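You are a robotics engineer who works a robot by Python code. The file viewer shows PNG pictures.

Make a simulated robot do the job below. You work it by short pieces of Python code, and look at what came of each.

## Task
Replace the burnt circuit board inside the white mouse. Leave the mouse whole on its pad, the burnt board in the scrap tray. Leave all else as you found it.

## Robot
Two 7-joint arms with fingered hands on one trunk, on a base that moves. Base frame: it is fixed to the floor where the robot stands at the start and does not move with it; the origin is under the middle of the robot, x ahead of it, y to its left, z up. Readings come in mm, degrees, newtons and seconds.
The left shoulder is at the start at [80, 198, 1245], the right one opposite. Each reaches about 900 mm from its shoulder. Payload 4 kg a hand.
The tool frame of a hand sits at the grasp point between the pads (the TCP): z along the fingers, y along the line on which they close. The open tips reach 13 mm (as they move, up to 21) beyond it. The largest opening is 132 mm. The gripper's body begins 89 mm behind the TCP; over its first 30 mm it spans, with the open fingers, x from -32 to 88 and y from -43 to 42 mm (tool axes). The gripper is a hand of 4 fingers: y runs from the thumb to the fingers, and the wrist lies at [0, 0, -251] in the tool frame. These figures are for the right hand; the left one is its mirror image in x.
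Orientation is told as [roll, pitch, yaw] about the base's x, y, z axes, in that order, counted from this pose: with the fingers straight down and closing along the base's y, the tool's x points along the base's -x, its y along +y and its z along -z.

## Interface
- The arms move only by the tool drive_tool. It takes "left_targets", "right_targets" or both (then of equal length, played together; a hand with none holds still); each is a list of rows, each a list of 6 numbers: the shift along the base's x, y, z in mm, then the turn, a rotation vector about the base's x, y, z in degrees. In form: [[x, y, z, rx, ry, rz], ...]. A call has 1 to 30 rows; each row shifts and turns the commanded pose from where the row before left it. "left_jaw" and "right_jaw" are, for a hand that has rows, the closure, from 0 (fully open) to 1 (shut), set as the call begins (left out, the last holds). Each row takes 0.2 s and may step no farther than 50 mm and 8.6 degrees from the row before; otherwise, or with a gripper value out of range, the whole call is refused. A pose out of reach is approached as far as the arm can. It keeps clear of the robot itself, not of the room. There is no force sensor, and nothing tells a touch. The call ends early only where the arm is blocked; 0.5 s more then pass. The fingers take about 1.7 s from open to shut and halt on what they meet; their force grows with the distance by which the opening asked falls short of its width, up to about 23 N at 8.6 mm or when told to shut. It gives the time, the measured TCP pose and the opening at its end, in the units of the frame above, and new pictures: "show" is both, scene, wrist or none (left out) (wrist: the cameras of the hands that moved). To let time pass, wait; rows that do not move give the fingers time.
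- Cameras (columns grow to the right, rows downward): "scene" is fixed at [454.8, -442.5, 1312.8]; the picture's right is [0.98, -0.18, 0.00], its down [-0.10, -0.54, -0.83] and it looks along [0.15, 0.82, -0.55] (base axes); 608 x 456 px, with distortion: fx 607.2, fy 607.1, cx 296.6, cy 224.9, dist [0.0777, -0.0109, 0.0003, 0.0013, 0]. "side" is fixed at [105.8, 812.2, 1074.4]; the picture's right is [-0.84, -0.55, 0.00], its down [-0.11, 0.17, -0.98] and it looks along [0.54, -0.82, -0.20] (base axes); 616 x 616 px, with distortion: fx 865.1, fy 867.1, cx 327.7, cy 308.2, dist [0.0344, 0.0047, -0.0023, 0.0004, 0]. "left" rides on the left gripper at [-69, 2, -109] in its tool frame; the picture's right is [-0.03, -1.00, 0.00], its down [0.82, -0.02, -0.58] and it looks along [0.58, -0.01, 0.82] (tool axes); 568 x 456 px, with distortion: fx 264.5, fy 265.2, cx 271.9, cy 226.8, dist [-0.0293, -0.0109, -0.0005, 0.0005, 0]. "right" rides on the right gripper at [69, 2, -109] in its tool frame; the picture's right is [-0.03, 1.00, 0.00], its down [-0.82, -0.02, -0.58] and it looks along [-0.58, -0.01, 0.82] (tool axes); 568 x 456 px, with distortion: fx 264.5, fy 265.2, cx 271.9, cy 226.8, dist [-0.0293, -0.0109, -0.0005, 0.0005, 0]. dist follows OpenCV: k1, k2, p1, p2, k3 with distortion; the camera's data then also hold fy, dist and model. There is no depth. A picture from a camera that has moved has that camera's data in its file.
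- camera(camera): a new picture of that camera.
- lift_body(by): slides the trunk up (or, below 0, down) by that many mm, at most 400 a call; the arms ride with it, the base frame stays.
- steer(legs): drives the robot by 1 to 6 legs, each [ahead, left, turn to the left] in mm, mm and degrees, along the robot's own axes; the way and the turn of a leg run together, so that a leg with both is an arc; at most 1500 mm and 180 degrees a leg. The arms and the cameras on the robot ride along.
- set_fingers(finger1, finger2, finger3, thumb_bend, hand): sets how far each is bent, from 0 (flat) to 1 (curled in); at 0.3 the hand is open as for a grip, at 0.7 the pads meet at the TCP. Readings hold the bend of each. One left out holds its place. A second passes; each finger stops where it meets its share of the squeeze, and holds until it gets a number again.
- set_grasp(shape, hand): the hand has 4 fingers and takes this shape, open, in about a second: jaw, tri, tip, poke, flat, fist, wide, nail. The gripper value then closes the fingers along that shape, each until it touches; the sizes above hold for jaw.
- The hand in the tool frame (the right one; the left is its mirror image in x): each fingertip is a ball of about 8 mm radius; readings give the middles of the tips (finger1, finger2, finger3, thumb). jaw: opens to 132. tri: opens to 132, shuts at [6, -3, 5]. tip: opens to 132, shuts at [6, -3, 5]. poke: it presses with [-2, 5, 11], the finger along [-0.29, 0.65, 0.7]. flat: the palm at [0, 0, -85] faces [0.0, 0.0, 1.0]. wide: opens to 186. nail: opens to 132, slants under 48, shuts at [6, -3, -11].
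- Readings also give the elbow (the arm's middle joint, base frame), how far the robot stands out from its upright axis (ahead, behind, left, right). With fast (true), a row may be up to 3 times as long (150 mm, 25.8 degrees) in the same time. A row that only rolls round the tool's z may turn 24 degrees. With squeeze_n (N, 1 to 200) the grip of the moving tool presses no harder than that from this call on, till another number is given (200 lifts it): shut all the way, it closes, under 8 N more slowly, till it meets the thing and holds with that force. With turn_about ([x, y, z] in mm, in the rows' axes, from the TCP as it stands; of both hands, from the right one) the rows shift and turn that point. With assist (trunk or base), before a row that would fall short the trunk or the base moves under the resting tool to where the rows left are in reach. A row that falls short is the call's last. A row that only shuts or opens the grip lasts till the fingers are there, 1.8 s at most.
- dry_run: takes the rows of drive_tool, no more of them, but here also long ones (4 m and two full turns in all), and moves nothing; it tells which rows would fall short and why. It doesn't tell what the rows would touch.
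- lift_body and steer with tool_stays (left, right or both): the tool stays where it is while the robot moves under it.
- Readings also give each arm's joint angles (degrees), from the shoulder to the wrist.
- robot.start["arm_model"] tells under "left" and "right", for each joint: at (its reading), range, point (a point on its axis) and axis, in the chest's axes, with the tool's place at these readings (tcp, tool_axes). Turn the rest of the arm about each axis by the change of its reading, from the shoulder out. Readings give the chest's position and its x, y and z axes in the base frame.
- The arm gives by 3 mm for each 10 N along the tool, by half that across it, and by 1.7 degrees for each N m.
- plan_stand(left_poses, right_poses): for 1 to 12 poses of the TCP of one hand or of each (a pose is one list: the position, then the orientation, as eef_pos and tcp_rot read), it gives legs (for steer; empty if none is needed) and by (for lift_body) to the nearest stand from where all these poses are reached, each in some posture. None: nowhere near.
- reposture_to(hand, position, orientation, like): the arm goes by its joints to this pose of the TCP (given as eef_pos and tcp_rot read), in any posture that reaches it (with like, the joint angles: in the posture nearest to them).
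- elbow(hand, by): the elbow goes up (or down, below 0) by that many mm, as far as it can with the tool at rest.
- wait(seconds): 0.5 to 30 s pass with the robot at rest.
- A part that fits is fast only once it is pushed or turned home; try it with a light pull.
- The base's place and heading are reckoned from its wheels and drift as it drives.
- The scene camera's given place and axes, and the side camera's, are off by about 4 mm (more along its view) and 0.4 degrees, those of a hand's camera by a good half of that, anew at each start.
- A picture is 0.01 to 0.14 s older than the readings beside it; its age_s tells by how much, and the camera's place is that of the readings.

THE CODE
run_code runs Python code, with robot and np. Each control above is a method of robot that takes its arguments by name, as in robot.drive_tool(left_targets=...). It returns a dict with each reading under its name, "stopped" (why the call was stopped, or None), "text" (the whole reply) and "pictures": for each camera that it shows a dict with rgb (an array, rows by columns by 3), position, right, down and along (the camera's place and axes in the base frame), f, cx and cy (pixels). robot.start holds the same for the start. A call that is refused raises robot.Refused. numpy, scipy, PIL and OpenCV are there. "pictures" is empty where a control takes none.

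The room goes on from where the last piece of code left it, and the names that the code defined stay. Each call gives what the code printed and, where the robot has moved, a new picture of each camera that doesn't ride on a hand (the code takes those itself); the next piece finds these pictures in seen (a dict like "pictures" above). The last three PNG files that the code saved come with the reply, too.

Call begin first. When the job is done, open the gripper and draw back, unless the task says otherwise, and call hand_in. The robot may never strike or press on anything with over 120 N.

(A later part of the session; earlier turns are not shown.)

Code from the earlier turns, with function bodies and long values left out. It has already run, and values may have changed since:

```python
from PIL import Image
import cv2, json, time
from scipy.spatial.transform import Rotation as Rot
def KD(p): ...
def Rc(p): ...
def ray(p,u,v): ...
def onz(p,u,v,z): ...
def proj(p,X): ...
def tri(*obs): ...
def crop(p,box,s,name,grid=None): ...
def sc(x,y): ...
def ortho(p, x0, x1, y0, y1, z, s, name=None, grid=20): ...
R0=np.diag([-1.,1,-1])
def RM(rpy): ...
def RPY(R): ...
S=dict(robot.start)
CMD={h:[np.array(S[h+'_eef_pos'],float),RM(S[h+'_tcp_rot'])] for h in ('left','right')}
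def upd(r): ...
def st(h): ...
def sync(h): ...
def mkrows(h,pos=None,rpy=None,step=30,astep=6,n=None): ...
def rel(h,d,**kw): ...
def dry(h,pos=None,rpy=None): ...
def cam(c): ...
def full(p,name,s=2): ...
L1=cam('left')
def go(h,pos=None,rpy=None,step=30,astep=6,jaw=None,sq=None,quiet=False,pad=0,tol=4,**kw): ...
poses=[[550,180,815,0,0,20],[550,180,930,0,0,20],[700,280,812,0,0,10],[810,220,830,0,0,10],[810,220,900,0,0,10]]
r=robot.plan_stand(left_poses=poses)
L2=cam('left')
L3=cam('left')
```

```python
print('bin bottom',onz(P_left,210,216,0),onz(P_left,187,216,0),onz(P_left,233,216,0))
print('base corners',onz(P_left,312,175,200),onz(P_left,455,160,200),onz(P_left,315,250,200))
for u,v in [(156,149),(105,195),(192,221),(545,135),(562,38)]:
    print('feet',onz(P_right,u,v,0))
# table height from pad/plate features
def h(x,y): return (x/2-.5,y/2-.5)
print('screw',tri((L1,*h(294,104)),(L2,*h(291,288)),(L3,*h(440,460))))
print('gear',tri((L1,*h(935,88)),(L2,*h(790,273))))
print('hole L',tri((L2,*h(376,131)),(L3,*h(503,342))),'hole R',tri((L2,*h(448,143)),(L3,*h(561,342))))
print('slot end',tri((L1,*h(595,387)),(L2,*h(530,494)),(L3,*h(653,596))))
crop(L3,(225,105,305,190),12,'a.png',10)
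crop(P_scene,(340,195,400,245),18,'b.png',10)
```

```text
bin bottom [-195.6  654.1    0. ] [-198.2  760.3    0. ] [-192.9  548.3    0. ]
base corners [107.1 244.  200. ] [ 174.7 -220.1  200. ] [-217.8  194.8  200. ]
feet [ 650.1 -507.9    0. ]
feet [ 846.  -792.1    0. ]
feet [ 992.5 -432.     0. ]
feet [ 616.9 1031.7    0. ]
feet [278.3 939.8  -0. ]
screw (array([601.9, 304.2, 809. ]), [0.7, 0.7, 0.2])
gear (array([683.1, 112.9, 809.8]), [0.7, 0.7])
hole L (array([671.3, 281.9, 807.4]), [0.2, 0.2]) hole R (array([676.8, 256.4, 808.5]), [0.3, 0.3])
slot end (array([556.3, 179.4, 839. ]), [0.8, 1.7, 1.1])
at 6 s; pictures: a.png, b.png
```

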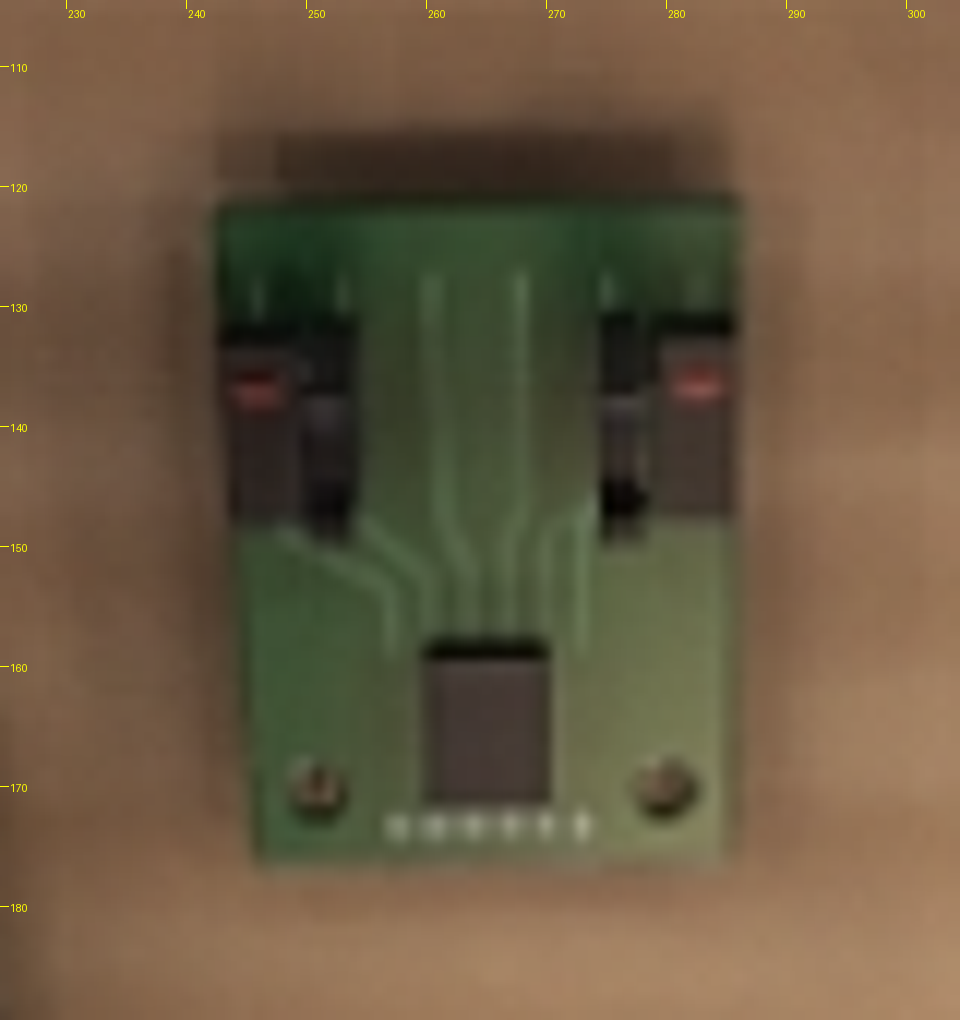

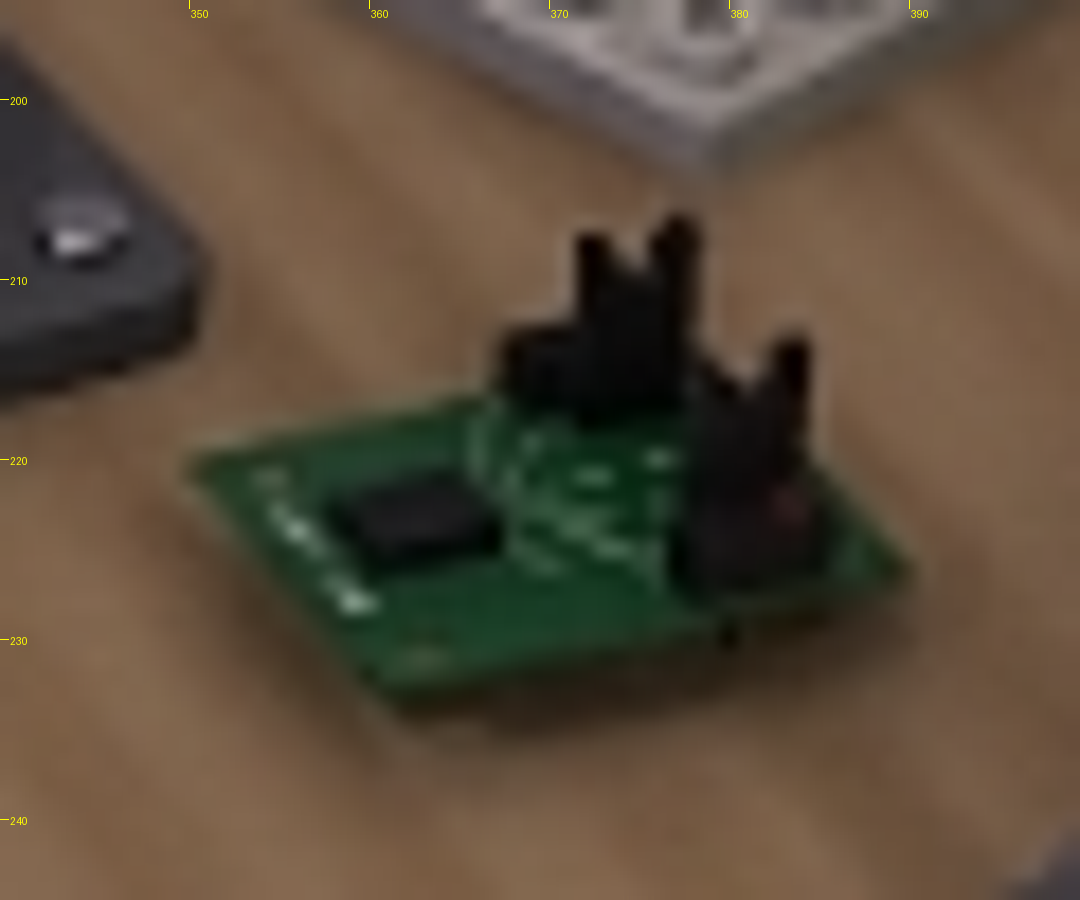

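```python
go('left',[470,170,915],[0,0,10])
sync('right')
dry('right',[300,-330,910],[0,0,0])
go('right',[300,-330,910],[0,0,0])
r=upd(robot.lift_body(by=40)); print(r['text'])
r=upd(robot.steer(legs=[[120,120,0]])); print(r['text'])
sync('left');sync('right')
```

```text
left pos [470.7 171.6 913.4] rot [-0.2 -0.1 10. ] w 132.0 cmd [470. 170. 915.] [ 0.  0. 10.] t 8.1
right hand would fall short: row 2, 8, 9, 10 (row 2: joint 3, 6 at its end (1 is at the shoulder); short by 30.0 mm and 0.0 degrees; the last pose is in reach with the trunk moved by 100.0 mm; with assist the robot looks for a place from which the rows are in reach)
right fingertips at the last pose, as now bent (base frame): [[280.0, -256.0, 906.0], [316.0, -256.0, 906.0], [316.0, -404.0, 906.0], [280.0, -404.0, 906.0]]
NOTE ['right hand out of reach, approached as far as the arm can: row 2 (row 2: joint 3, 6 at its end (1 is at the shoulder); short by 20.0 mm and 0.0 degrees)']
OFF by 257.69276280097586 0.17316742293487777
right pos [373.4 -83.  907. ] rot [ 0.1 -0.1 -0.1] w 132.0 cmd [ 300. -330.  910.] [0. 0. 0.] t 9.0
Traceback (most recent call last):
  File "code8", line 5, in <module>
    go('right',[300,-330,910],[0,0,0])
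    ~~^^^^^^^^^^^^^^^^^^^^^^^^^^^^^^^^
  File "code5", line 18, in go
    print('OFF by',e,ea); st(h); sync(h); raise RuntimeError('off')
                                          ^^^^^^^^^^^^^^^^^^^^^^^^^
RuntimeError: off
at 9 s; pictures: scene, side
```

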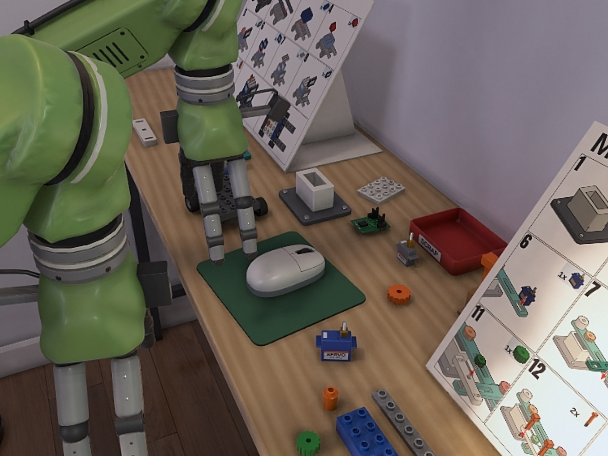

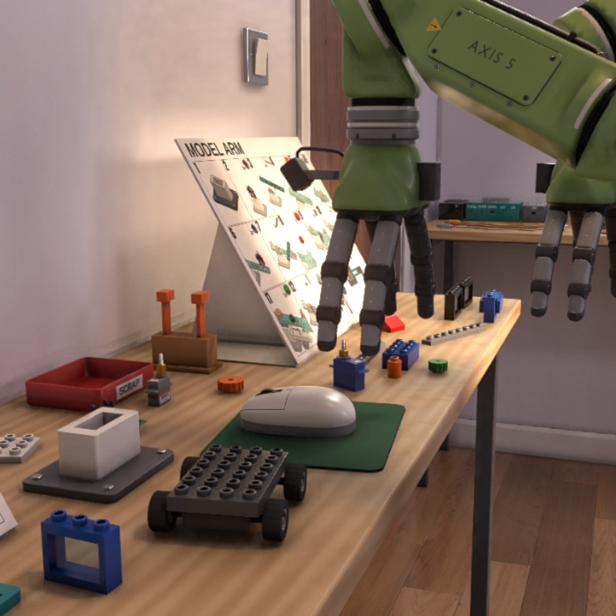

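```python
r=upd(robot.lift_body(by=50)); sync('left');sync('right'); st('left'); st('right')
dry('right',[373,-83,900]); 
go('right',[380,-90,900])
dry('right',[330,-450,890],[0,0,0])
```

```text
left pos [470.7 171.1 964.2] rot [-0.2 -0.1 10. ] w 132.0 cmd [470.7 171.1 964.2] [-0.2 -0.1 10. ] t 10.2
right pos [375.4 -81.3 956.2] rot [ 0.   0.  -0.1] w 132.0 cmd [375.4 -81.3 956.2] [ 0.   0.  -0.1] t 10.2
every row is in reach
right fingertips at the last pose, as now bent (base frame): [[354.0, -11.0, 896.0], [390.0, -11.0, 897.0], [390.0, -159.0, 896.0], [354.0, -159.0, 896.0]]
right pos [378.5 -91.8 902.1] rot [ 0.1 -0.1 -0.1] w 132.0 cmd [380. -90. 900.] [ 0.   0.  -0.1] t 11.7
right hand would fall short: row 4, 5, 6, 7, 8, 9, 10 (row 4: the arm would meet the robot's body; short by 9.0 mm and 0.0 degrees; another posture of the arm reaches the last pose; with assist the robot looks for a place from which the rows are in reach)
right fingertips at the last pose, as now bent (base frame): [[310.0, -377.0, 886.0], [346.0, -377.0, 886.0], [346.0, -525.0, 886.0], [310.0, -525.0, 886.0]]
at 12 s; pictures: scene, side
```

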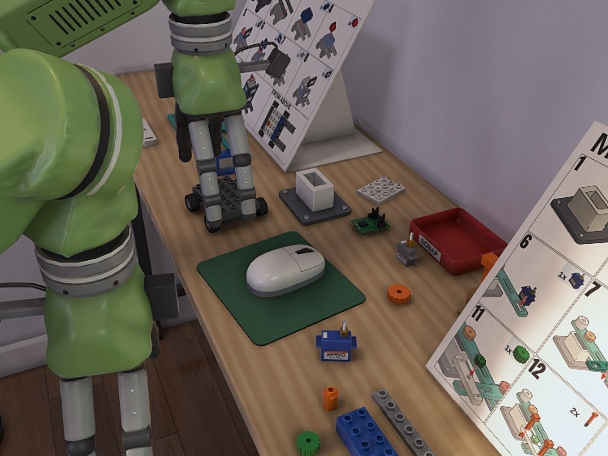

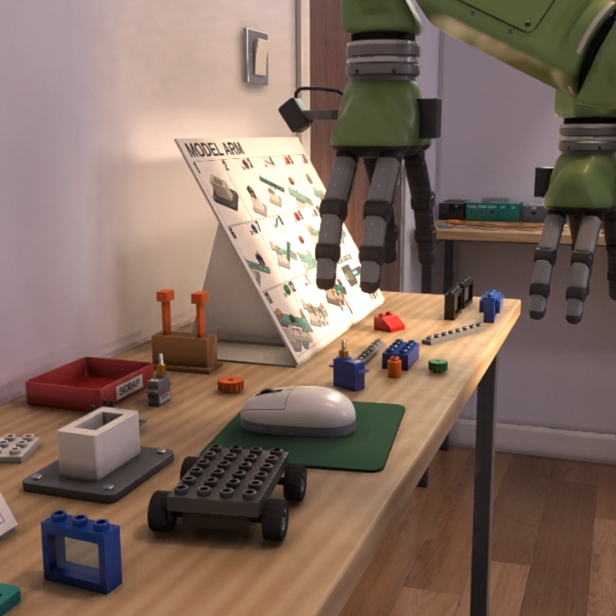

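```python
r=upd(robot.lift_body(by=80)); sync('left');sync('right'); st('right')
try:
    r=upd(robot.reposture_to(hand='right',position=[230,-480,980],orientation=[0,0,0])); print(r['text'])
except robot.Refused as e: print(e)
sync('left');sync('right')
```

```text
right pos [379.  -91.8 981.8] rot [ 0.1 -0.1 -0.1] w 132.0 cmd [379.  -91.8 981.8] [ 0.1 -0.1 -0.1] t 13.3
STOPPED: stopped (right hand): the arm was blocked (arm near the robot's body); the commanded pose is now the measured one
t: 15.4
left_eef_pos: [470.6, 172.2, 1044.0]
left_tcp_rot: [-0.2, 0.0, 10.0]
left_gripper_width: 132.0
left_shape: jaw
left_bend: [0.3, 0.3, 0.3, 0.3]
left_fingertips: [[-17.5, 73.8, 4.8], [18.3, 75.1, 5.9], [18.4, -74.1, 5.0], [-18.5, -73.9, 5.5]]
left_joint angles: [-3.8, -24.6, 95.7, 45.5, 69.2, -158.2, 172.9]
left_elbow: [181.2, 190.2, 1194.4]
right_eef_pos: [373.5, -386.8, 976.5]
right_tcp_rot: [-4.0, -3.1, -0.7]
right_gripper_width: 132.1
right_shape: jaw
right_bend: [0.3, 0.3, 0.3, 0.3]
right_fingertips: [[18.1, 73.9, 4.3], [-17.7, 73.9, 4.6], [-18.4, -73.9, 5.4], [18.1, -73.9, 4.7]]
right_joint angles: [31.9, -39.2, 82.1, 71.4, 123.4, 141.2, 3.4]
right_elbow: [109.1, -217.5, 1134.5]
trunk travel left (down, up): [-773.0, 67.0]
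robot x, y, heading: [2.1, -3.3, -0.0]
stands out: [566.0, 275.0, 275.0, 471.0]
chest position: [2.9, 0.9, 1364.0]
chest axes: [[1.0, -0.0001, -0.0021], [0.0001, 1.0, -0.0004], [0.0021, 0.0004, 1.0]]
stopped (right hand): the arm was blocked (arm near the robot's body); the commanded pose is now the measured one
t: 15.4
left_eef_pos: [470.6, 172.2, 1044.0]
left_tcp_rot: [-0.2, 0.0, 10.0]
left_gripper_width: 132.0
left_shape: jaw
left_bend: [0.3, 0.3, 0.3, 0.3]
left_fingertips: [[-17.5, 73.8, 4.8], [18.3, 75.1, 5.9], [18.4, -74.1, 5.0], [-18.5, -73.9, 5.5]]
left_joint angles: [-3.8, -24.6, 95.7, 45.5, 69.2, -158.2, 172.9]
left_elbow: [181.2, 190.2, 1194.4]
right_eef_pos: [373.5, -386.8, 976.5]
right_tcp_rot: [-4.0, -3.1, -0.7]
right_gripper_width: 132.1
right_shape: jaw
right_bend: [0.3, 0.3, 0.3, 0.3]
right_fingertips: [[18.1, 73.9, 4.3], [-17.7, 73.9, 4.6], [-18.4, -73.9, 5.4], [18.1, -73.9, 4.7]]
right_joint angles: [31.9, -39.2, 82.1, 71.4, 123.4, 141.2, 3.4]
right_elbow: [109.1, -217.5, 1134.5]
trunk travel left (down, up): [-773.0, 67.0]
robot x, y, heading: [2.1, -3.3, -0.0]
stands out: [566.0, 275.0, 275.0, 471.0]
chest position: [2.9, 0.9, 1364.0]
chest axes: [[1.0, -0.0001, -0.0021], [0.0001, 1.0, -0.0004], [0.0021, 0.0004, 1.0]]
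stopped (right hand): the arm was blocked (arm near the robot's body); the commanded pose is now the measured one
at 15 s; pictures: scene, side
```

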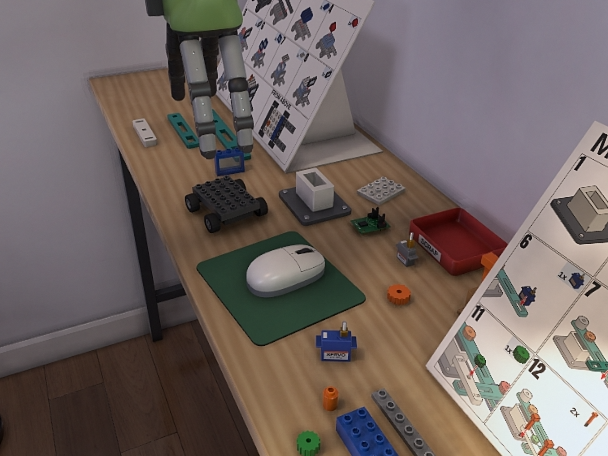

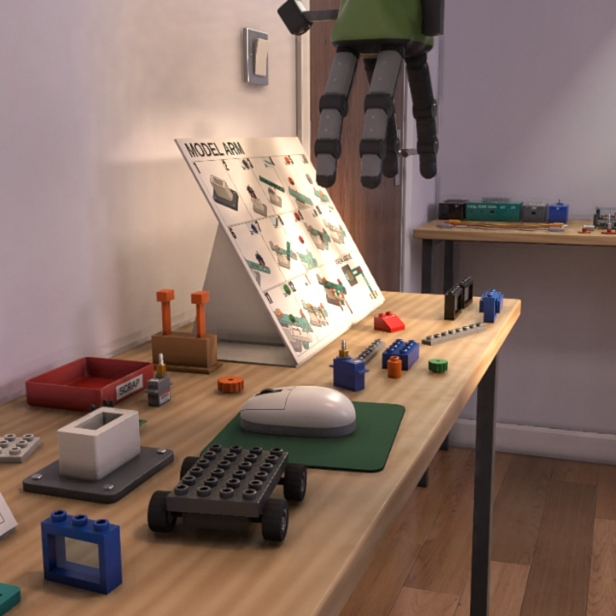

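```python
dry('right',[380,-560,976],[0,0,0])
dry('right',[300,-600,976],[0,0,-20])
dry('right',[200,-640,976],[0,0,-40])
```

```text
every row is in reach
right fingertips at the last pose, as now bent (base frame): [[362.0, -486.0, 972.0], [398.0, -486.0, 972.0], [398.0, -634.0, 972.0], [362.0, -634.0, 972.0]]
every row is in reach
right fingertips at the last pose, as now bent (base frame): [[308.0, -525.0, 972.0], [342.0, -537.0, 972.0], [292.0, -676.0, 972.0], [258.0, -664.0, 972.0]]
every row is in reach
right fingertips at the last pose, as now bent (base frame): [[233.0, -572.0, 972.0], [260.0, -595.0, 972.0], [165.0, -709.0, 972.0], [138.0, -685.0, 972.0]]
at 15 s; pictures: scene, side
```

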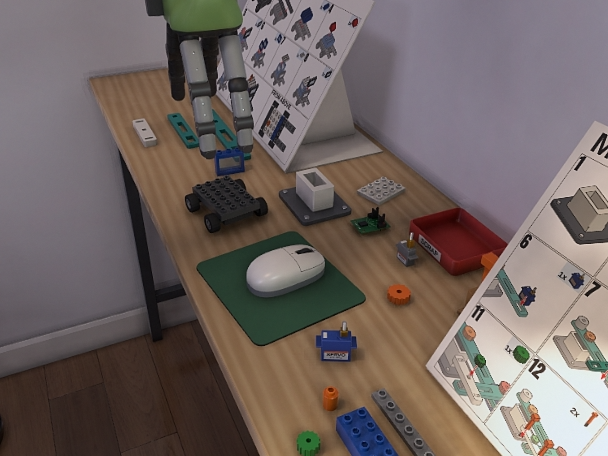

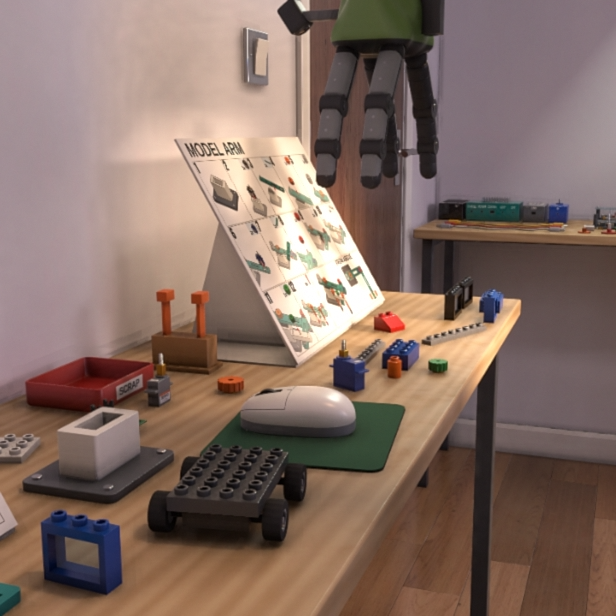

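```python
go('right',[260,-580,976],[0,0,-25],step=25)
r=upd(robot.lift_body(by=-65)); sync('left');sync('right')
r=upd(robot.steer(legs=[[120,120,0]])); print(r['text'])
sync('left');sync('right')
```

```text
right pos [ 259.7 -580.7  976.2] rot [ -0.1  -0.3 -24.8] w 132.1 cmd [ 260. -580.  976.] [  0.   0. -25.] t 18.2
t: 21.7
left_eef_pos: [590.1, 292.1, 979.3]
left_tcp_rot: [-0.2, 0.0, 10.0]
left_gripper_width: 132.0
left_shape: jaw
left_bend: [0.3, 0.3, 0.3, 0.3]
left_fingertips: [[-17.5, 73.8, 4.8], [18.3, 75.1, 5.9], [18.4, -74.1, 5.0], [-18.5, -73.9, 5.5]]
left_joint angles: [-3.8, -24.6, 95.2, 46.2, 69.5, -158.6, 173.2]
left_elbow: [300.3, 311.6, 1127.6]
right_eef_pos: [379.1, -457.0, 911.7]
right_tcp_rot: [-0.2, -0.3, -24.7]
right_gripper_width: 132.1
right_shape: jaw
right_bend: [0.3, 0.3, 0.3, 0.3]
right_fingertips: [[18.1, 73.9, 4.3], [-17.7, 73.9, 4.6], [-18.4, -73.9, 5.4], [18.1, -73.9, 4.7]]
right_joint angles: [65.1, -14.9, 76.9, 48.4, 124.5, 142.5, -6.0]
right_elbow: [250.7, -185.1, 1093.9]
trunk travel left (down, up): [-710.0, 130.0]
robot x, y, heading: [120.2, 120.4, -0.0]
stands out: [566.0, 275.0, 275.0, 666.0]
chest position: [120.1, 121.0, 1301.2]
chest axes: [[1.0, -0.0002, -0.0022], [0.0002, 1.0, 0.0001], [0.0021, -0.0001, 1.0]]
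at 22 s; pictures: scene, side
```

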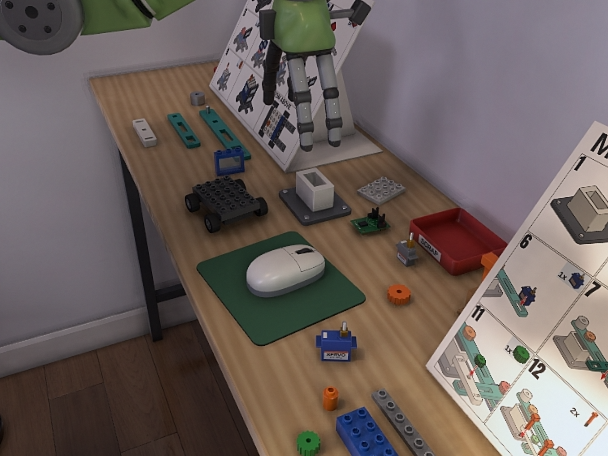

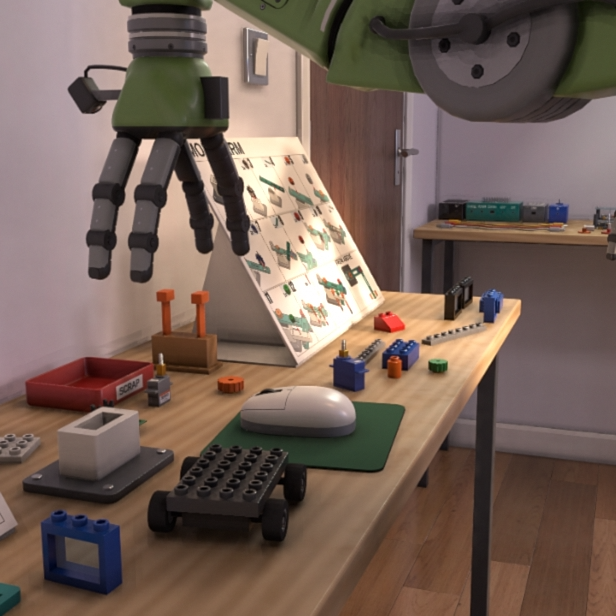

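```python
VIEWS=[]
def snap(h='left',tag=''):
    r=upd(robot.camera(camera=h)); p=dict(r['pictures'][h])
    p['tcp']=np.array(S[h+'_eef_pos'],float); p['R']=RM(S[h+'_tcp_rot']); p['tag']=tag; p['hand']=h
    p['tips']=np.array(S[h+'_fingertips'],float)
    VIEWS.append(p); return p
go('left',[600,220,900],[0,0,0]); snap()
go('left',[570,190,890],[0,0,-25]); snap()
go('left',[560,170,890],[0,0,-70]); snap()
go('left',[560,180,890],[0,0,-115]); snap()
go('left',[560,182,890],[0,0,-160]); snap()
print(S['left_joint angles'])
def mont(ps,name,cols=3,s=1):
    ims=[Image.fromarray(p['rgb']) if isinstance(p,dict) else p for p in ps]
    w=max(i.width for i in ims);hh=max(i.height for i in ims)
    M=Image.new('RGB',(w*cols,hh*((len(ims)+cols-1)//cols)))
    for k,i in enumerate(ims): M.paste(i,((k%cols)*w,(k//cols)*hh))
    if s!=1: M=M.resize((int(M.width*s),int(M.height*s)),Image.BICUBIC)
    M.save(name)
mont(VIEWS,'a.png')
```

```text
left pos [598.3 219.  900.1] rot [0.1 0.  0. ] w 132.0 cmd [600. 220. 900.] [0. 0. 0.] t 23.7
left pos [569.2 189.  889.8] rot [  0.2   0.1 -25.1] w 132.0 cmd [570. 190. 890.] [  0.   0. -25.] t 25.2
left pos [559.8 170.1 889.1] rot [  0.   -0.1 -70. ] w 132.0 cmd [560. 170. 890.] [  0.   0. -70.] t 27.2
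left pos [561.  179.5 890.6] rot [  -0.2   -0.2 -115.2] w 132.0 cmd [560. 180. 890.] [   0.    0. -115.] t 29.1
left pos [560.3 182.7 889.4] rot [  -0.3   -0.1 -159.7] w 132.0 cmd [560. 182. 890.] [   0.    0. -160.] t 30.9
[-20.6, -18.5, 63.6, 67.7, 60.9, -149.0, 11.9]
at 31 s; pictures: scene, side, a.png
```

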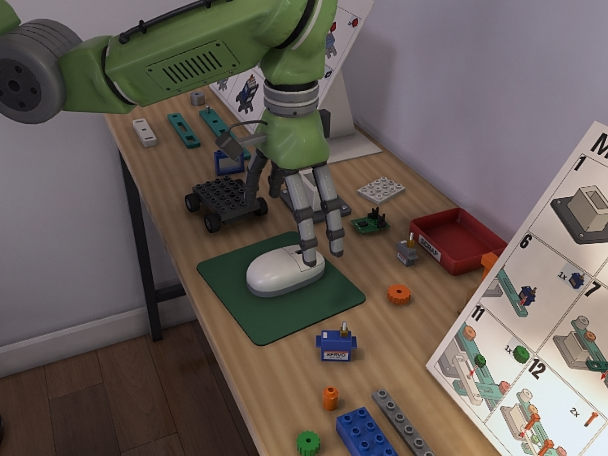

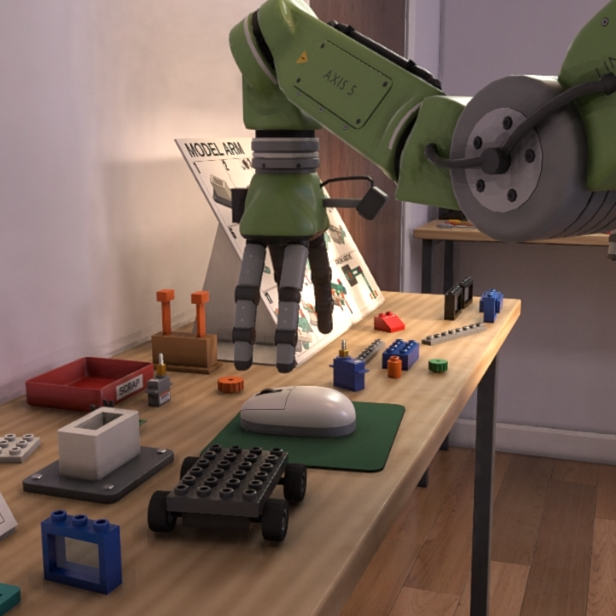

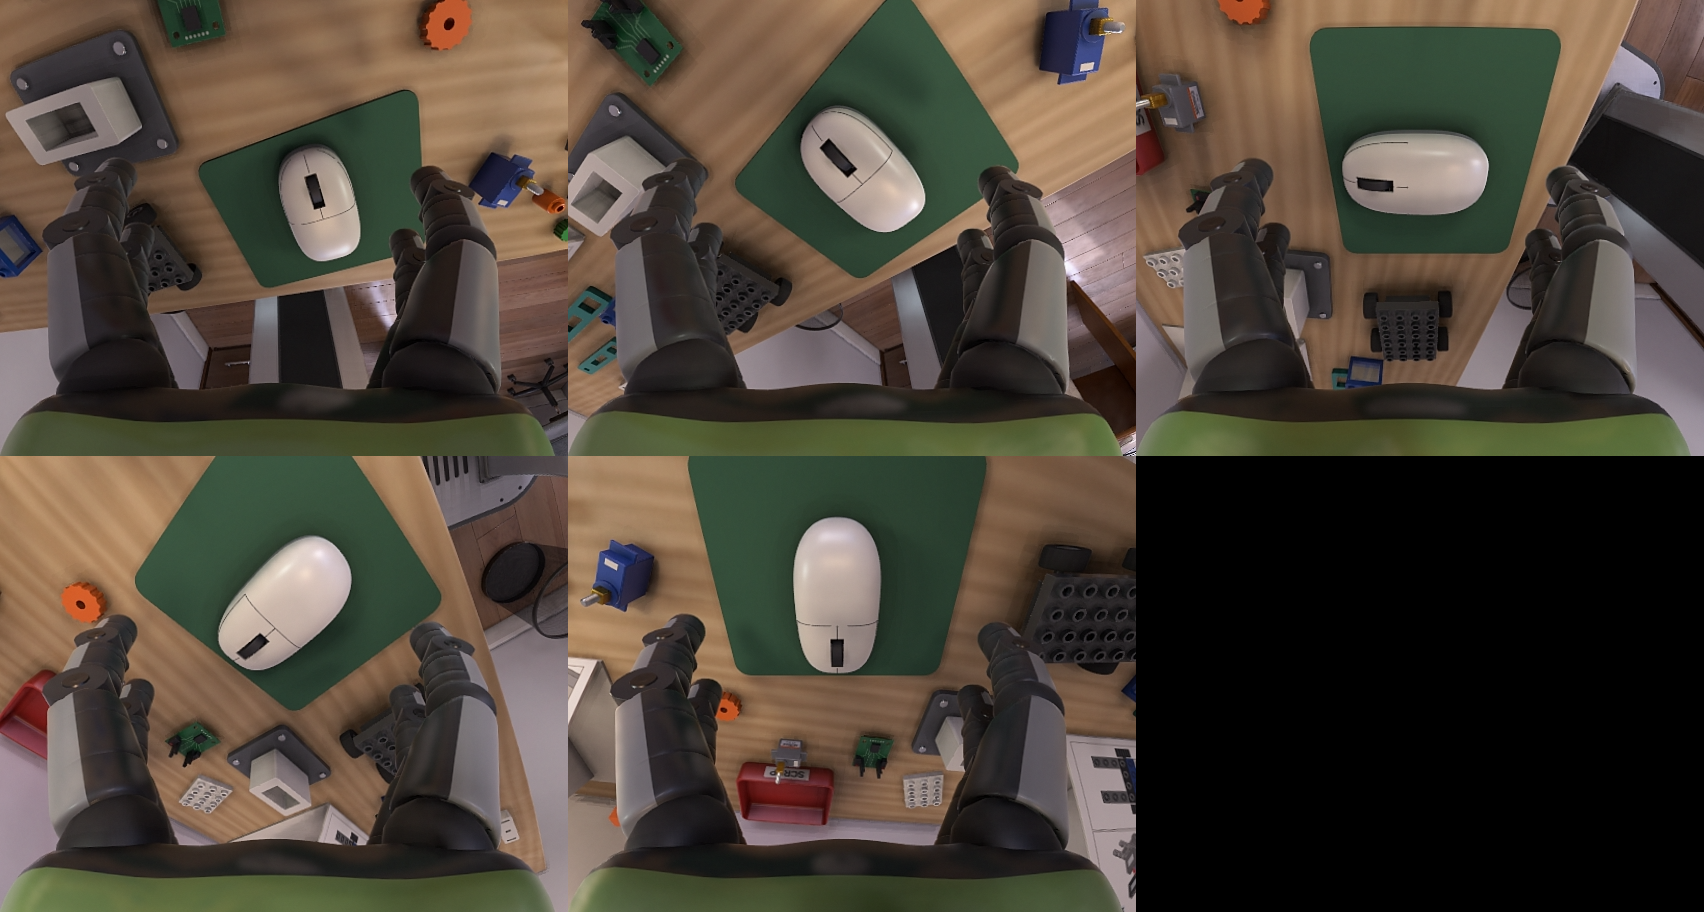

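```python
go('left',[600,200,890],[0,0,-160]); snap()
go('left',[640,240,890],[0,0,-165]); snap()
go('left',[690,265,890],[0,0,-170]); snap()
go('left',[730,250,900],[0,0,-170]); snap()
go('left',[670,265,890],[0,0,-130]); snap()
go('left',[660,255,890],[0,0,-90]); snap()
go('left',[640,230,890],[0,0,-45]); snap()
go('left',[600,200,930],[0,0,-110]); snap()
go('left',[590,200,930],[0,0,-190]); snap()
mont(VIEWS[5:],'a.png')
```

```text
left pos [599.7 199.7 888.7] rot [  -0.2   -0.1 -160.1] w 132.0 cmd [600. 200. 890.] [   0.    0. -160.] t 32.0
left pos [640.4 242.2 889.7] rot [  -0.3   -0.5 -164.9] w 132.0 cmd [640. 240. 890.] [   0.    0. -165.] t 32.8
left pos [689.  265.6 891.4] rot [   0.    -0.2 -169.8] w 132.0 cmd [690. 265. 890.] [   0.    0. -170.] t 33.8
left pos [731.3 250.5 899.6] rot [  -0.1   -0.5 -169.8] w 132.0 cmd [730. 250. 900.] [   0.    0. -170.] t 34.7
left pos [670.8 263.6 891. ] rot [  -0.1   -0.1 -129.8] w 132.0 cmd [670. 265. 890.] [   0.    0. -130.] t 36.6
left pos [659.5 254.4 889.4] rot [  0.   -0.1 -89.8] w 132.0 cmd [660. 255. 890.] [  0.   0. -90.] t 38.4
left pos [640.2 229.7 890.4] rot [  0.2  -0.1 -44.9] w 132.0 cmd [640. 230. 890.] [  0.   0. -45.] t 40.4
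left pos [599.3 199.  930.8] rot [   0.2   -0.2 -110.3] w 132.0 cmd [600. 200. 930.] [   0.    0. -110.] t 43.0
left pos [590.2 199.8 929.5] rot [ -0.2  -0.2 169.8] w 132.0 cmd [590. 200. 930.] [  0.   0. 170.] t 46.2
at 46 s; pictures: scene, side, a.png
```

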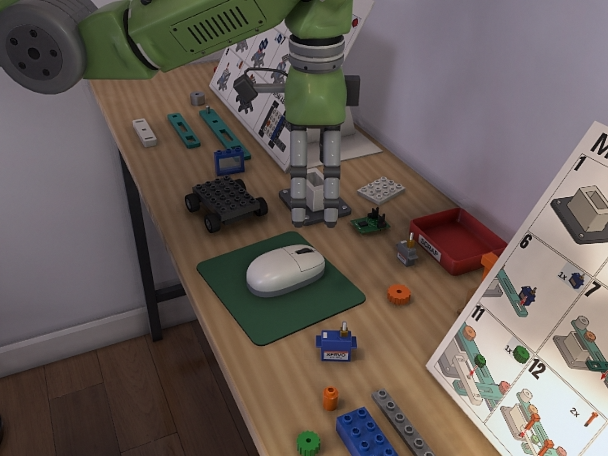

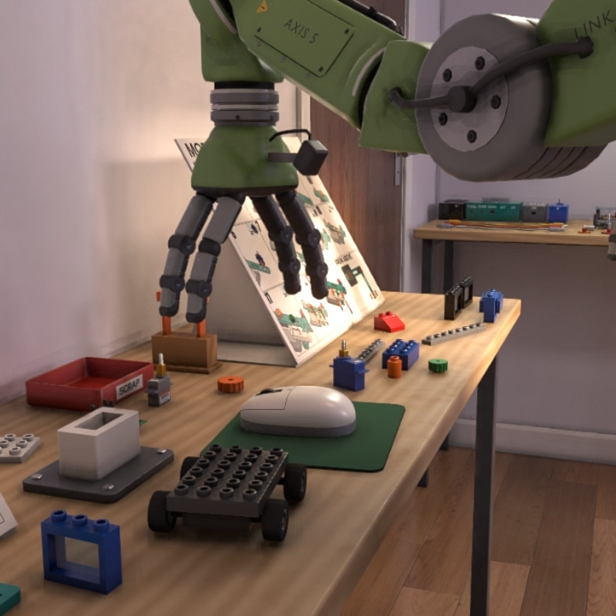

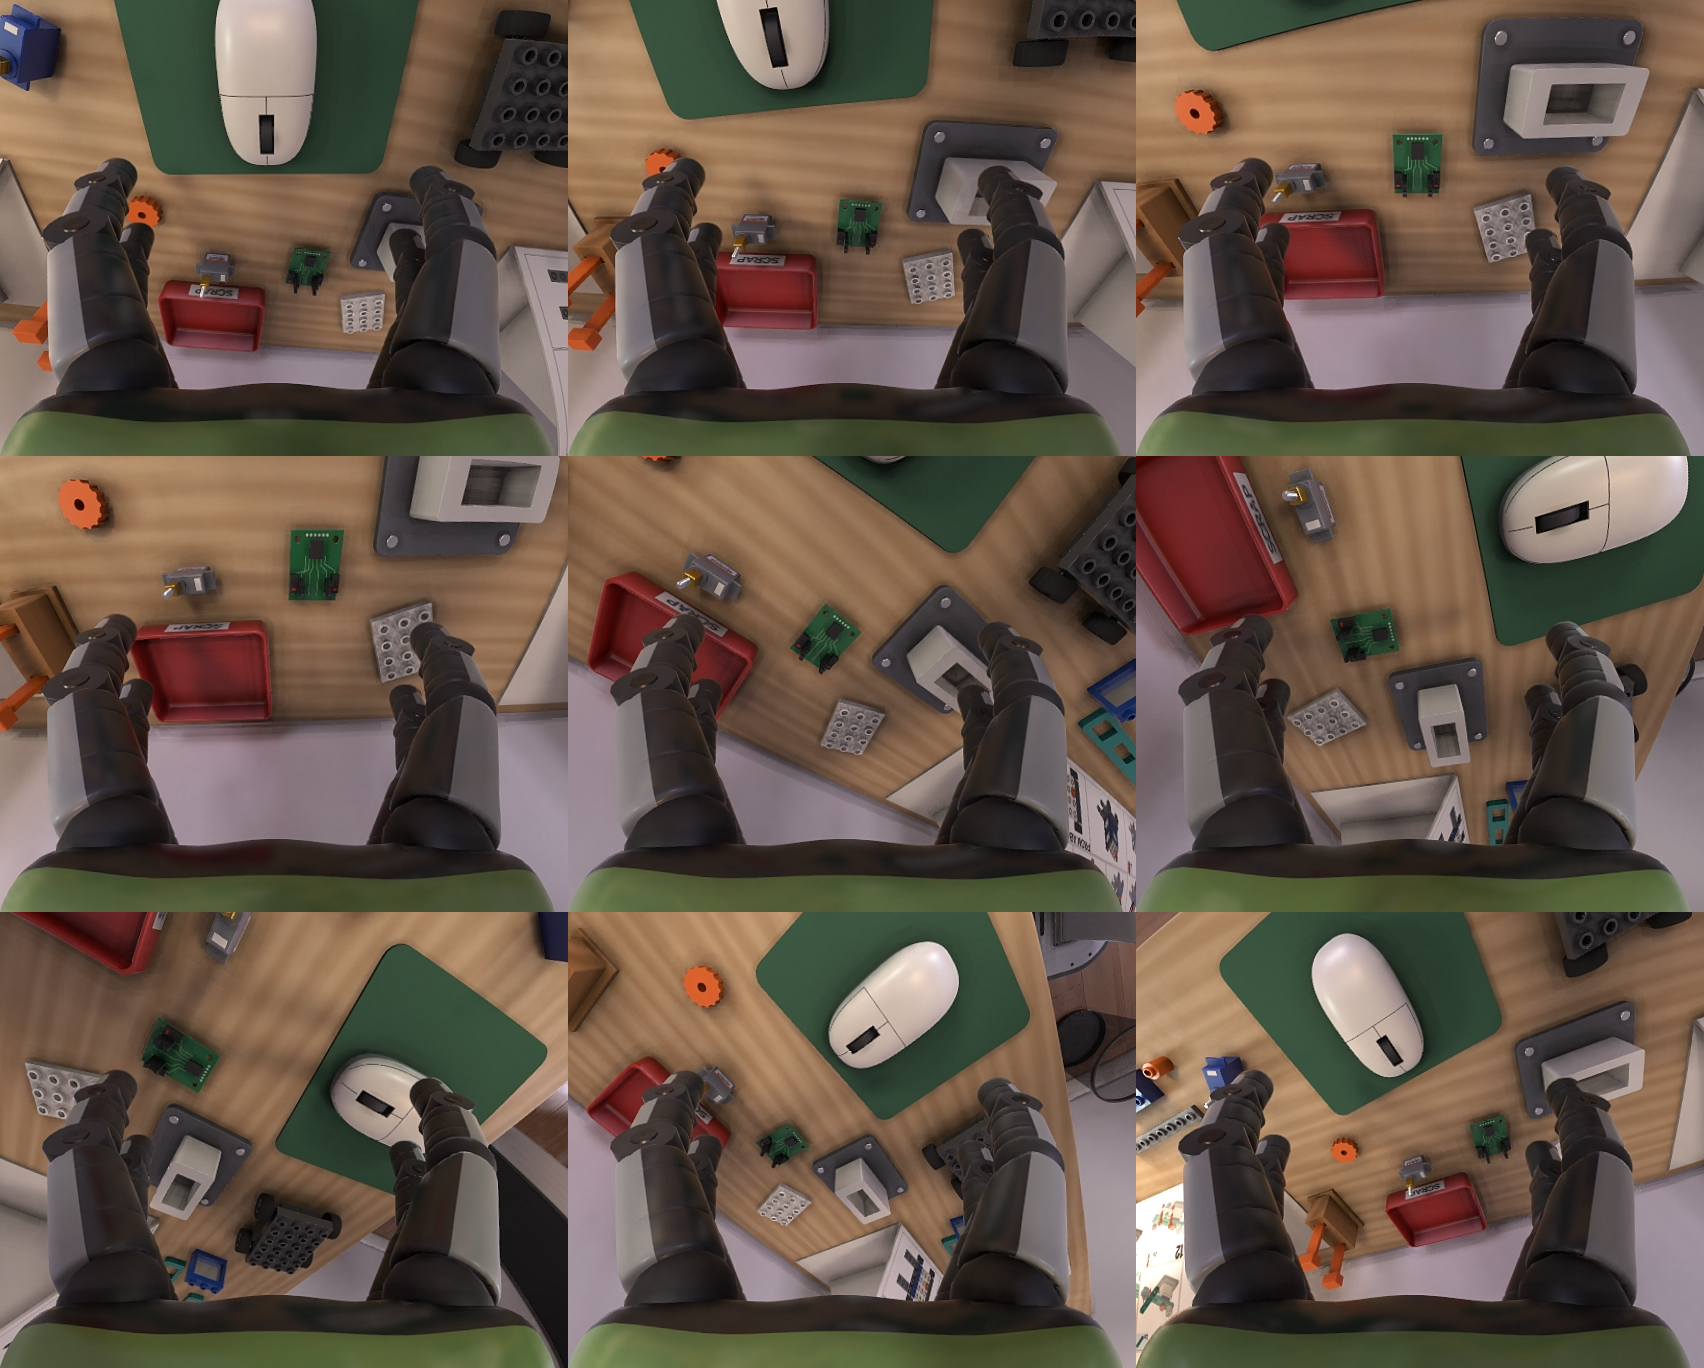

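```python
from scipy.optimize import least_squares
from scipy.sparse import lil_matrix
# nominal mount from given data
mt=[(v['R'].T@(v['position']-v['tcp']), Rc(v)@v['R']) for v in VIEWS]
print(np.array([m[0] for m in mt]).mean(0),np.array([m[0] for m in mt]).std(0))
T0=np.mean([m[0] for m in mt],0); C0=Rot.from_matrix([m[1] for m in mt]).mean().as_matrix()
hm=np.zeros((456,568),np.uint8)+255
cv2.fillPoly(hm,[np.array([(0,380),(40,380),(40,220),(70,165),(110,150),(145,160),(160,240),(180,375),(360,375),(385,230),(405,160),(450,160),(480,190),(505,250),(505,380),(568,380),(568,456),(0,456)])],0)
sift=cv2.SIFT_create(contrastThreshold=0.015)
x0,x1,y0,y1,s=430,860,-20,470,2
FE=[]
for v in VIEWS:
    im=np.array(ortho(v,x0,x1,y0,y1,808,s,grid=0)); q=dict(v); q['rgb']=np.dstack([hm]*3)
    m=np.array(ortho(q,x0,x1,y0,y1,808,s,grid=0))[...,0]; m=cv2.erode((m>200).astype('u1'),np.ones((13,13)))
    k,d=sift.detectAndCompute(cv2.cvtColor(im,cv2.COLOR_RGB2GRAY),m)
    keep=[i for i,a in enumerate(k) if a.size<22]
    W=np.array([[x1-(k[i].pt[1]+.5)/s,y1-(k[i].pt[0]+.5)/s,808] for i in keep])
    FE.append((W,d[keep],proj(v,W)))
print([len(f[0]) for f in FE])
par={}
def fnd(a):
    while par.setdefault(a,a)!=a: a=par[a]
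    return a
bf=cv2.BFMatcher()
for i in range(len(VIEWS)):
    for j in range(i):
        for a,b in bf.knnMatch(FE[i][1],FE[j][1],k=2):
            if a.distance<0.75*b.distance and np.linalg.norm(FE[i][0][a.queryIdx]-FE[j][0][a.trainIdx])<25:
                X,e=tri((VIEWS[i],*FE[i][2][a.queryIdx]),(VIEWS[j],*FE[j][2][a.trainIdx]))
                if max(e)<3 and 785<X[2]<860: par[fnd((i,a.queryIdx))]=fnd((j,a.trainIdx))
tr={}
for a in list(par): tr.setdefault(fnd(a),[]).append(a)
TR=[t for t in tr.values() if len(t)>=3 and len(set(a[0] for a in t))==len(t)]
print(len(TR),sum(map(len,TR)))
```

```text
[ -69.2    1.9 -109.8] [0.5 0.8 0.9]
[734, 659, 813, 800, 996, 910, 893, 825, 688, 971, 870, 1013, 947, 1050]
250 992
at 46 s; pictures: none, as the robot has not moved
```

```python
def projc(Xc,p):
    K,D=KD(p); x=Xc[:,0]/Xc[:,2];y=Xc[:,1]/Xc[:,2];r2=x*x+y*y;k=1+D[0]*r2+D[1]*r2*r2
    return np.stack([K[0,0]*(x*k+2*D[2]*x*y+D[3]*(r2+2*x*x))+K[0,2],K[1,1]*(y*k+D[2]*(r2+2*y*y)+2*D[3]*x*y)+K[1,2]],1)
NV=len(VIEWS)
oi=np.array([a[0] for t in TR for a in t]); oj=np.array([k for k,t in enumerate(TR) for a in t]); ouv=np.array([FE[a[0]][2][a[1]] for t in TR for a in t])
X0=np.array([tri(*[(VIEWS[a[0]],*FE[a[0]][2][a[1]]) for a in t])[0] for t in TR])
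tcps=np.array([v['tcp'] for v in VIEWS]); Rs=np.array([v['R'] for v in VIEWS])
def unpack(z): return z[:6],z[6:6+6*NV].reshape(NV,6),z[6+6*NV:].reshape(-1,3)
def res(z):
    he,dv,X=unpack(z)
    R=Rot.from_rotvec(dv[:,3:],degrees=True).as_matrix()@Rs; t=tcps+dv[:,:3]
    C=Rot.from_rotvec(he[3:],degrees=True).as_matrix()@C0
    Xt=np.einsum('nji,nj->ni',R[oi],X[oj]-t[oi])-(T0+he[:3])
    e=(projc(Xt@C.T,VIEWS[0])-ouv)/0.5
    n=np.linalg.norm(e,axis=1,keepdims=True); e=e*np.sqrt(np.log1p(n*n/2)*2/(n*n+1e-9))
    return np.r_[e.ravel(),(dv/np.array([.4,.4,.4,.12,.12,.12])).ravel(),he/np.array([2,2,2,.3,.3,.3])]
z0=np.r_[np.zeros(6+6*NV),X0.ravel()]
sol=least_squares(res,z0,max_nfev=40)
he,dv,X=unpack(sol.x)
np.set_printoptions(precision=2,suppress=True)
print(he); print(dv); 
cov=np.linalg.inv(sol.jac.T@sol.jac); print('sd',np.sqrt(np.diag(cov)[:6]))
print('med res px',np.median(np.abs(sol.fun[:2*len(oi)]))*.5)
print(np.histogram(X[:,2],bins=np.arange(790,856,2)))
```

```text
[-3.01 -0.21  0.22  0.    0.17 -0.  ]
[[-0.13  0.22 -0.16  0.01  0.01 -0.09]
 [ 0.27  0.34 -0.19  0.05 -0.03 -0.07]
 [ 0.38 -0.14  0.29 -0.   -0.07  0.03]
 [-0.93  0.35 -0.15 -0.08  0.11  0.09]
 [-0.22 -0.2   0.02 -0.01 -0.02  0.07]
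 [ 0.41 -0.04  0.62  0.05 -0.01  0.1 ]
 [ 0.05 -0.48 -0.58 -0.08 -0.02  0.02]
 [ 0.06  0.44 -0.65  0.06 -0.01 -0.09]
 [-0.1  -0.12 -0.3  -0.06  0.03 -0.14]
 [-0.72  0.14 -0.35  0.06  0.06 -0.06]
 [ 0.54  0.11  0.77 -0.02 -0.06  0.02]
 [-0.42 -0.42  0.42 -0.04  0.04 -0.03]
 [ 0.43 -0.15  0.39  0.04 -0.1   0.14]
 [ 0.41  0.09 -0.14  0.08 -0.11 -0.01]]
sd [0.27 0.24 1.99 0.07 0.08 0.1 ]
med res px 0.18138321120261608
(array([ 0,  5,  1,  8, 25, 15,  9, 11, 58, 32,  7,  4,  3,  3,  4,  6,  4,
       12,  5,  8,  5,  1,  5,  8,  2,  2,  1,  2,  1,  0,  1,  0]), array([790, 792, 794, 796, 798, 800, 802, 804, 806, 808, 810, 812, 814,
       816, 818, 820, 822, 824, 826, 828, 830, 832, 834, 836, 838, 840,
       842, 844, 846, 848, 850, 852, 854]))
at 46 s; pictures: none, as the robot has not moved
```

```python
r=upd(robot.wait(seconds=0.5)); p=snap(); print(p['R'].T@(p['position']-p['tcp']), Rot.from_matrix(Rc(p)@p['R']@C0.T).as_rotvec(degrees=True)); VIEWS.pop()
T0=p['R'].T@(p['position']-p['tcp']); C0=Rot.from_matrix(Rc(p)@p['R']).as_matrix()
def snap(h='left',tag='',w=0.5):
    if w: upd(robot.wait(seconds=w))
    r=robot.camera(camera=h); p=dict(r['pictures'][h])
    p['tcp']=np.array(S[h+'_eef_pos'],float); p['R']=RM(S[h+'_tcp_rot']); p['tag']=tag; p['hand']=h
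    p['tips']=np.array(S[h+'_fingertips'],float)
    VIEWS.append(p); return p
for v in VIEWS:
    v['R']=Rot.from_matrix(Rc(v).T@C0).as_matrix(); v['tcp']=v['position']-v['R']@T0
# tilted views (world pitch/roll)
def RT(yaw,pitch=0,roll=0): # tilt about base axes after yaw
    return Rot.from_euler('xy',[roll,pitch],degrees=True).as_matrix()@RM([0,0,yaw])
for pos,R in [([600,200,900],RT(-160,-25,0)),([630,230,900],RT(-160,22,0)),([620,220,915],RT(-160,0,22)),([620,220,915],RT(-160,0,-22))]:
    dry('left',pos,R)
```

```text
[ -69.08    1.26 -110.26] [ 0.03 -0.11 -0.12]
every row is in reach
left fingertips at the last pose, as now bent (base frame): [[610.0, 124.0, 899.0], [641.0, 136.0, 913.0], [595.0, 276.0, 892.0], [564.0, 263.0, 878.0]]
every row is in reach
left fingertips at the last pose, as now bent (base frame): [[636.0, 154.0, 892.0], [667.0, 166.0, 879.0], [620.0, 306.0, 898.0], [589.0, 293.0, 911.0]]
every row is in reach
left fingertips at the last pose, as now bent (base frame): [[629.0, 151.0, 882.0], [662.0, 163.0, 886.0], [612.0, 292.0, 938.0], [578.0, 280.0, 934.0]]
every row is in reach
left fingertips at the last pose, as now bent (base frame): [[629.0, 148.0, 939.0], [662.0, 159.0, 934.0], [612.0, 288.0, 882.0], [578.0, 277.0, 886.0]]
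at 47 s; pictures: scene, side
```

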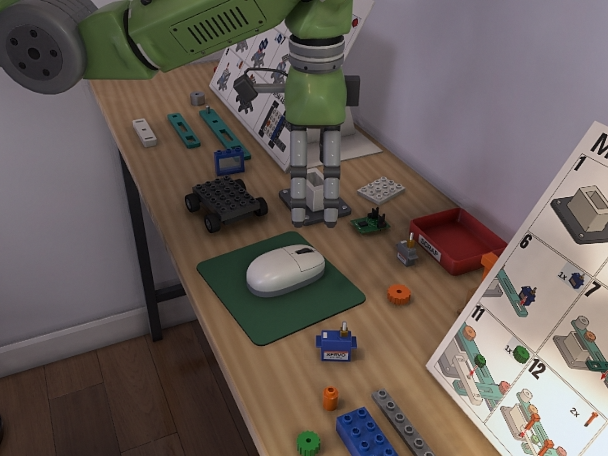

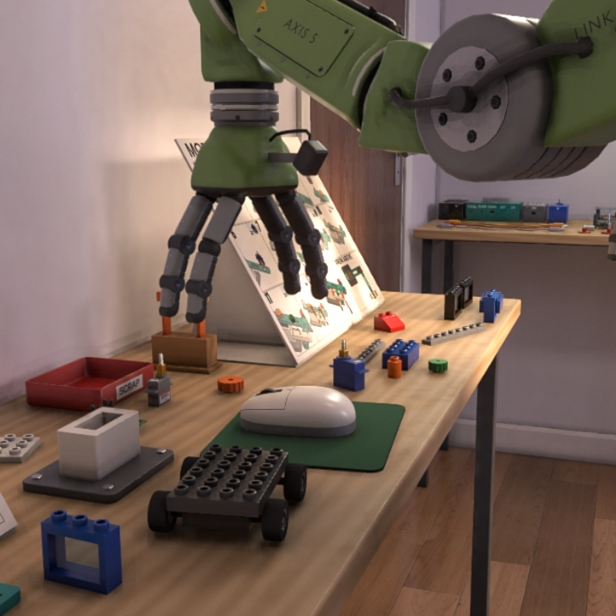

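```python
for v,t,R in zip(VIEWS,tcps,Rs): v['tcp']=t; v['R']=R
for pos,R in [([600,200,900],RT(-160,-25,0)),([630,230,900],RT(-160,22,0)),([620,220,915],RT(-160,0,22)),([620,220,915],RT(-160,0,-22))]:
    go('left',pos,R); snap()
go('left',[560,182,900],[0,0,-160]); snap()
mt=[(v['R'].T@(v['position']-v['tcp']), Rc(v)@v['R']) for v in VIEWS]
T0=np.mean([m[0] for m in mt],0); C0=Rot.from_matrix([m[1] for m in mt]).mean().as_matrix()
print(T0,np.array([m[0] for m in mt])[-5:])
def tracks(VS,x0=430,x1=860,y0=-20,y1=470,s=2):
    FE=[]
    for v in VS:
        im=np.array(ortho(v,x0,x1,y0,y1,808,s,grid=0)); q=dict(v); q['rgb']=np.dstack([hm]*3)
        m=np.array(ortho(q,x0,x1,y0,y1,808,s,grid=0))[...,0]; m=cv2.erode((m>200).astype('u1'),np.ones((13,13)))
        k,d=sift.detectAndCompute(cv2.cvtColor(im,cv2.COLOR_RGB2GRAY),m)
        keep=[i for i,a in enumerate(k) if a.size<22]
        W=np.array([[x1-(k[i].pt[1]+.5)/s,y1-(k[i].pt[0]+.5)/s,808] for i in keep])
        FE.append((W,d[keep],proj(v,W)))
    par={}
    def fnd(a):
        while par.setdefault(a,a)!=a: a=par[a]
        return a
    for i in range(len(VS)):
        for j in range(i):
            for a,b in bf.knnMatch(FE[i][1],FE[j][1],k=2):
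                if a.distance<0.75*b.distance and np.linalg.norm(FE[i][0][a.queryIdx]-FE[j][0][a.trainIdx])<25:
                    X,e=tri((VS[i],*FE[i][2][a.queryIdx]),(VS[j],*FE[j][2][a.trainIdx]))
                    if max(e)<3 and 785<X[2]<860: par[fnd((i,a.queryIdx))]=fnd((j,a.trainIdx))
    tr={}
    for a in list(par): tr.setdefault(fnd(a),[]).append(a)
    return FE,[t for t in tr.values() if len(t)>=4 and len(set(a[0] for a in t))==len(t)]
FE,TR=tracks(VIEWS); print(len(TR))
NV=len(VIEWS)
oi=np.array([a[0] for t in TR for a in t]); oj=np.array([k for k,t in enumerate(TR) for a in t]); ouv=np.array([FE[a[0]][2][a[1]] for t in TR for a in t])
X0=np.array([tri(*[(VIEWS[a[0]],*FE[a[0]][2][a[1]]) for a in t])[0] for t in TR])
tA=np.array([v['tcp'] for v in VIEWS]); RA=np.array([v['R'] for v in VIEWS])
RB=np.array([Rot.from_matrix(Rc(v).T@C0).as_matrix() for v in VIEWS]); tB=np.array([v['position']-R@T0 for v,R in zip(VIEWS,RB)])
tcps=(tA+tB)/2; Rs=np.array([Rot.from_matrix([a,b]).mean().as_matrix() for a,b in zip(RA,RB)])
sol=least_squares(res,np.r_[np.zeros(6+6*NV),X0.ravel()],max_nfev=40)
he,dv,X=unpack(sol.x); print(he); cov=np.linalg.inv(sol.jac.T@sol.jac); print('sd',np.sqrt(np.diag(cov)[:6]))
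tF=tcps+dv[:,:3]; RF=Rot.from_rotvec(dv[:,3:],degrees=True).as_matrix()@Rs
print('rms vs reading',(tF-tA).std(0),'vs cam',(tF-tB).std(0),'vs avg',dv.std(0))
print(np.histogram(X[:,2],bins=np.arange(790,856,2)))
mont(VIEWS[-5:],'a.png')
```

```text
left pos [601.2 200.4 900.6] rot [   9.    23.3 -158.3] w 132.0 cmd [600. 200. 900.] [   9.06   23.4  -158.12] t 48.7
left pos [629.5 228.5 898.7] rot [  -7.9  -20.8 -158.6] w 132.0 cmd [630. 230. 900.] [  -7.87  -20.61 -158.57] t 51.3
left pos [621.5 221.1 915.3] rot [ -21.     7.2 -161.3] w 132.0 cmd [620. 220. 915.] [ -20.79    7.36 -161.35] t 53.5
left pos [621.3 221.2 914.9] rot [  20.9   -7.4 -161.3] w 132.0 cmd [620. 220. 915.] [  20.79   -7.36 -161.35] t 56.1
left pos [560.7 182.1 900.2] rot [  -0.2   -0.2 -160.1] w 132.0 cmd [560. 182. 900.] [   0.    0. -160.] t 57.9
[ -69.2     2.06 -109.73] [[ -69.18    1.79 -110.38]
 [ -67.97    1.26 -108.94]
 [ -70.47    4.48 -109.13]
 [ -69.04    2.89 -109.87]
 [ -68.85    1.58 -109.56]]
259
[-3.18 -0.15 -1.29  0.02  0.11  0.06]
sd [0.25 0.22 0.58 0.06 0.07 0.08]
rms vs reading [0.45 0.41 0.43] vs cam [0.43 0.6  0.6 ] vs avg [0.34 0.24 0.29 0.04 0.06 0.07]
(array([ 1,  0,  0,  1, 12, 31, 15,  5, 15, 54, 36,  7,  7,  6,  4,  2,  5,
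        5, 14,  4, 11,  2,  2,  4,  6,  2,  1,  2,  2,  1,  0,  0]), array([790, 792, 794, 796, 798, 800, 802, 804, 806, 808, 810, 812, 814,
       816, 818, 820, 822, 824, 826, 828, 830, 832, 834, 836, 838, 840,
       842, 844, 846, 848, 850, 852, 854]))
at 58 s; pictures: scene, side, a.png
```

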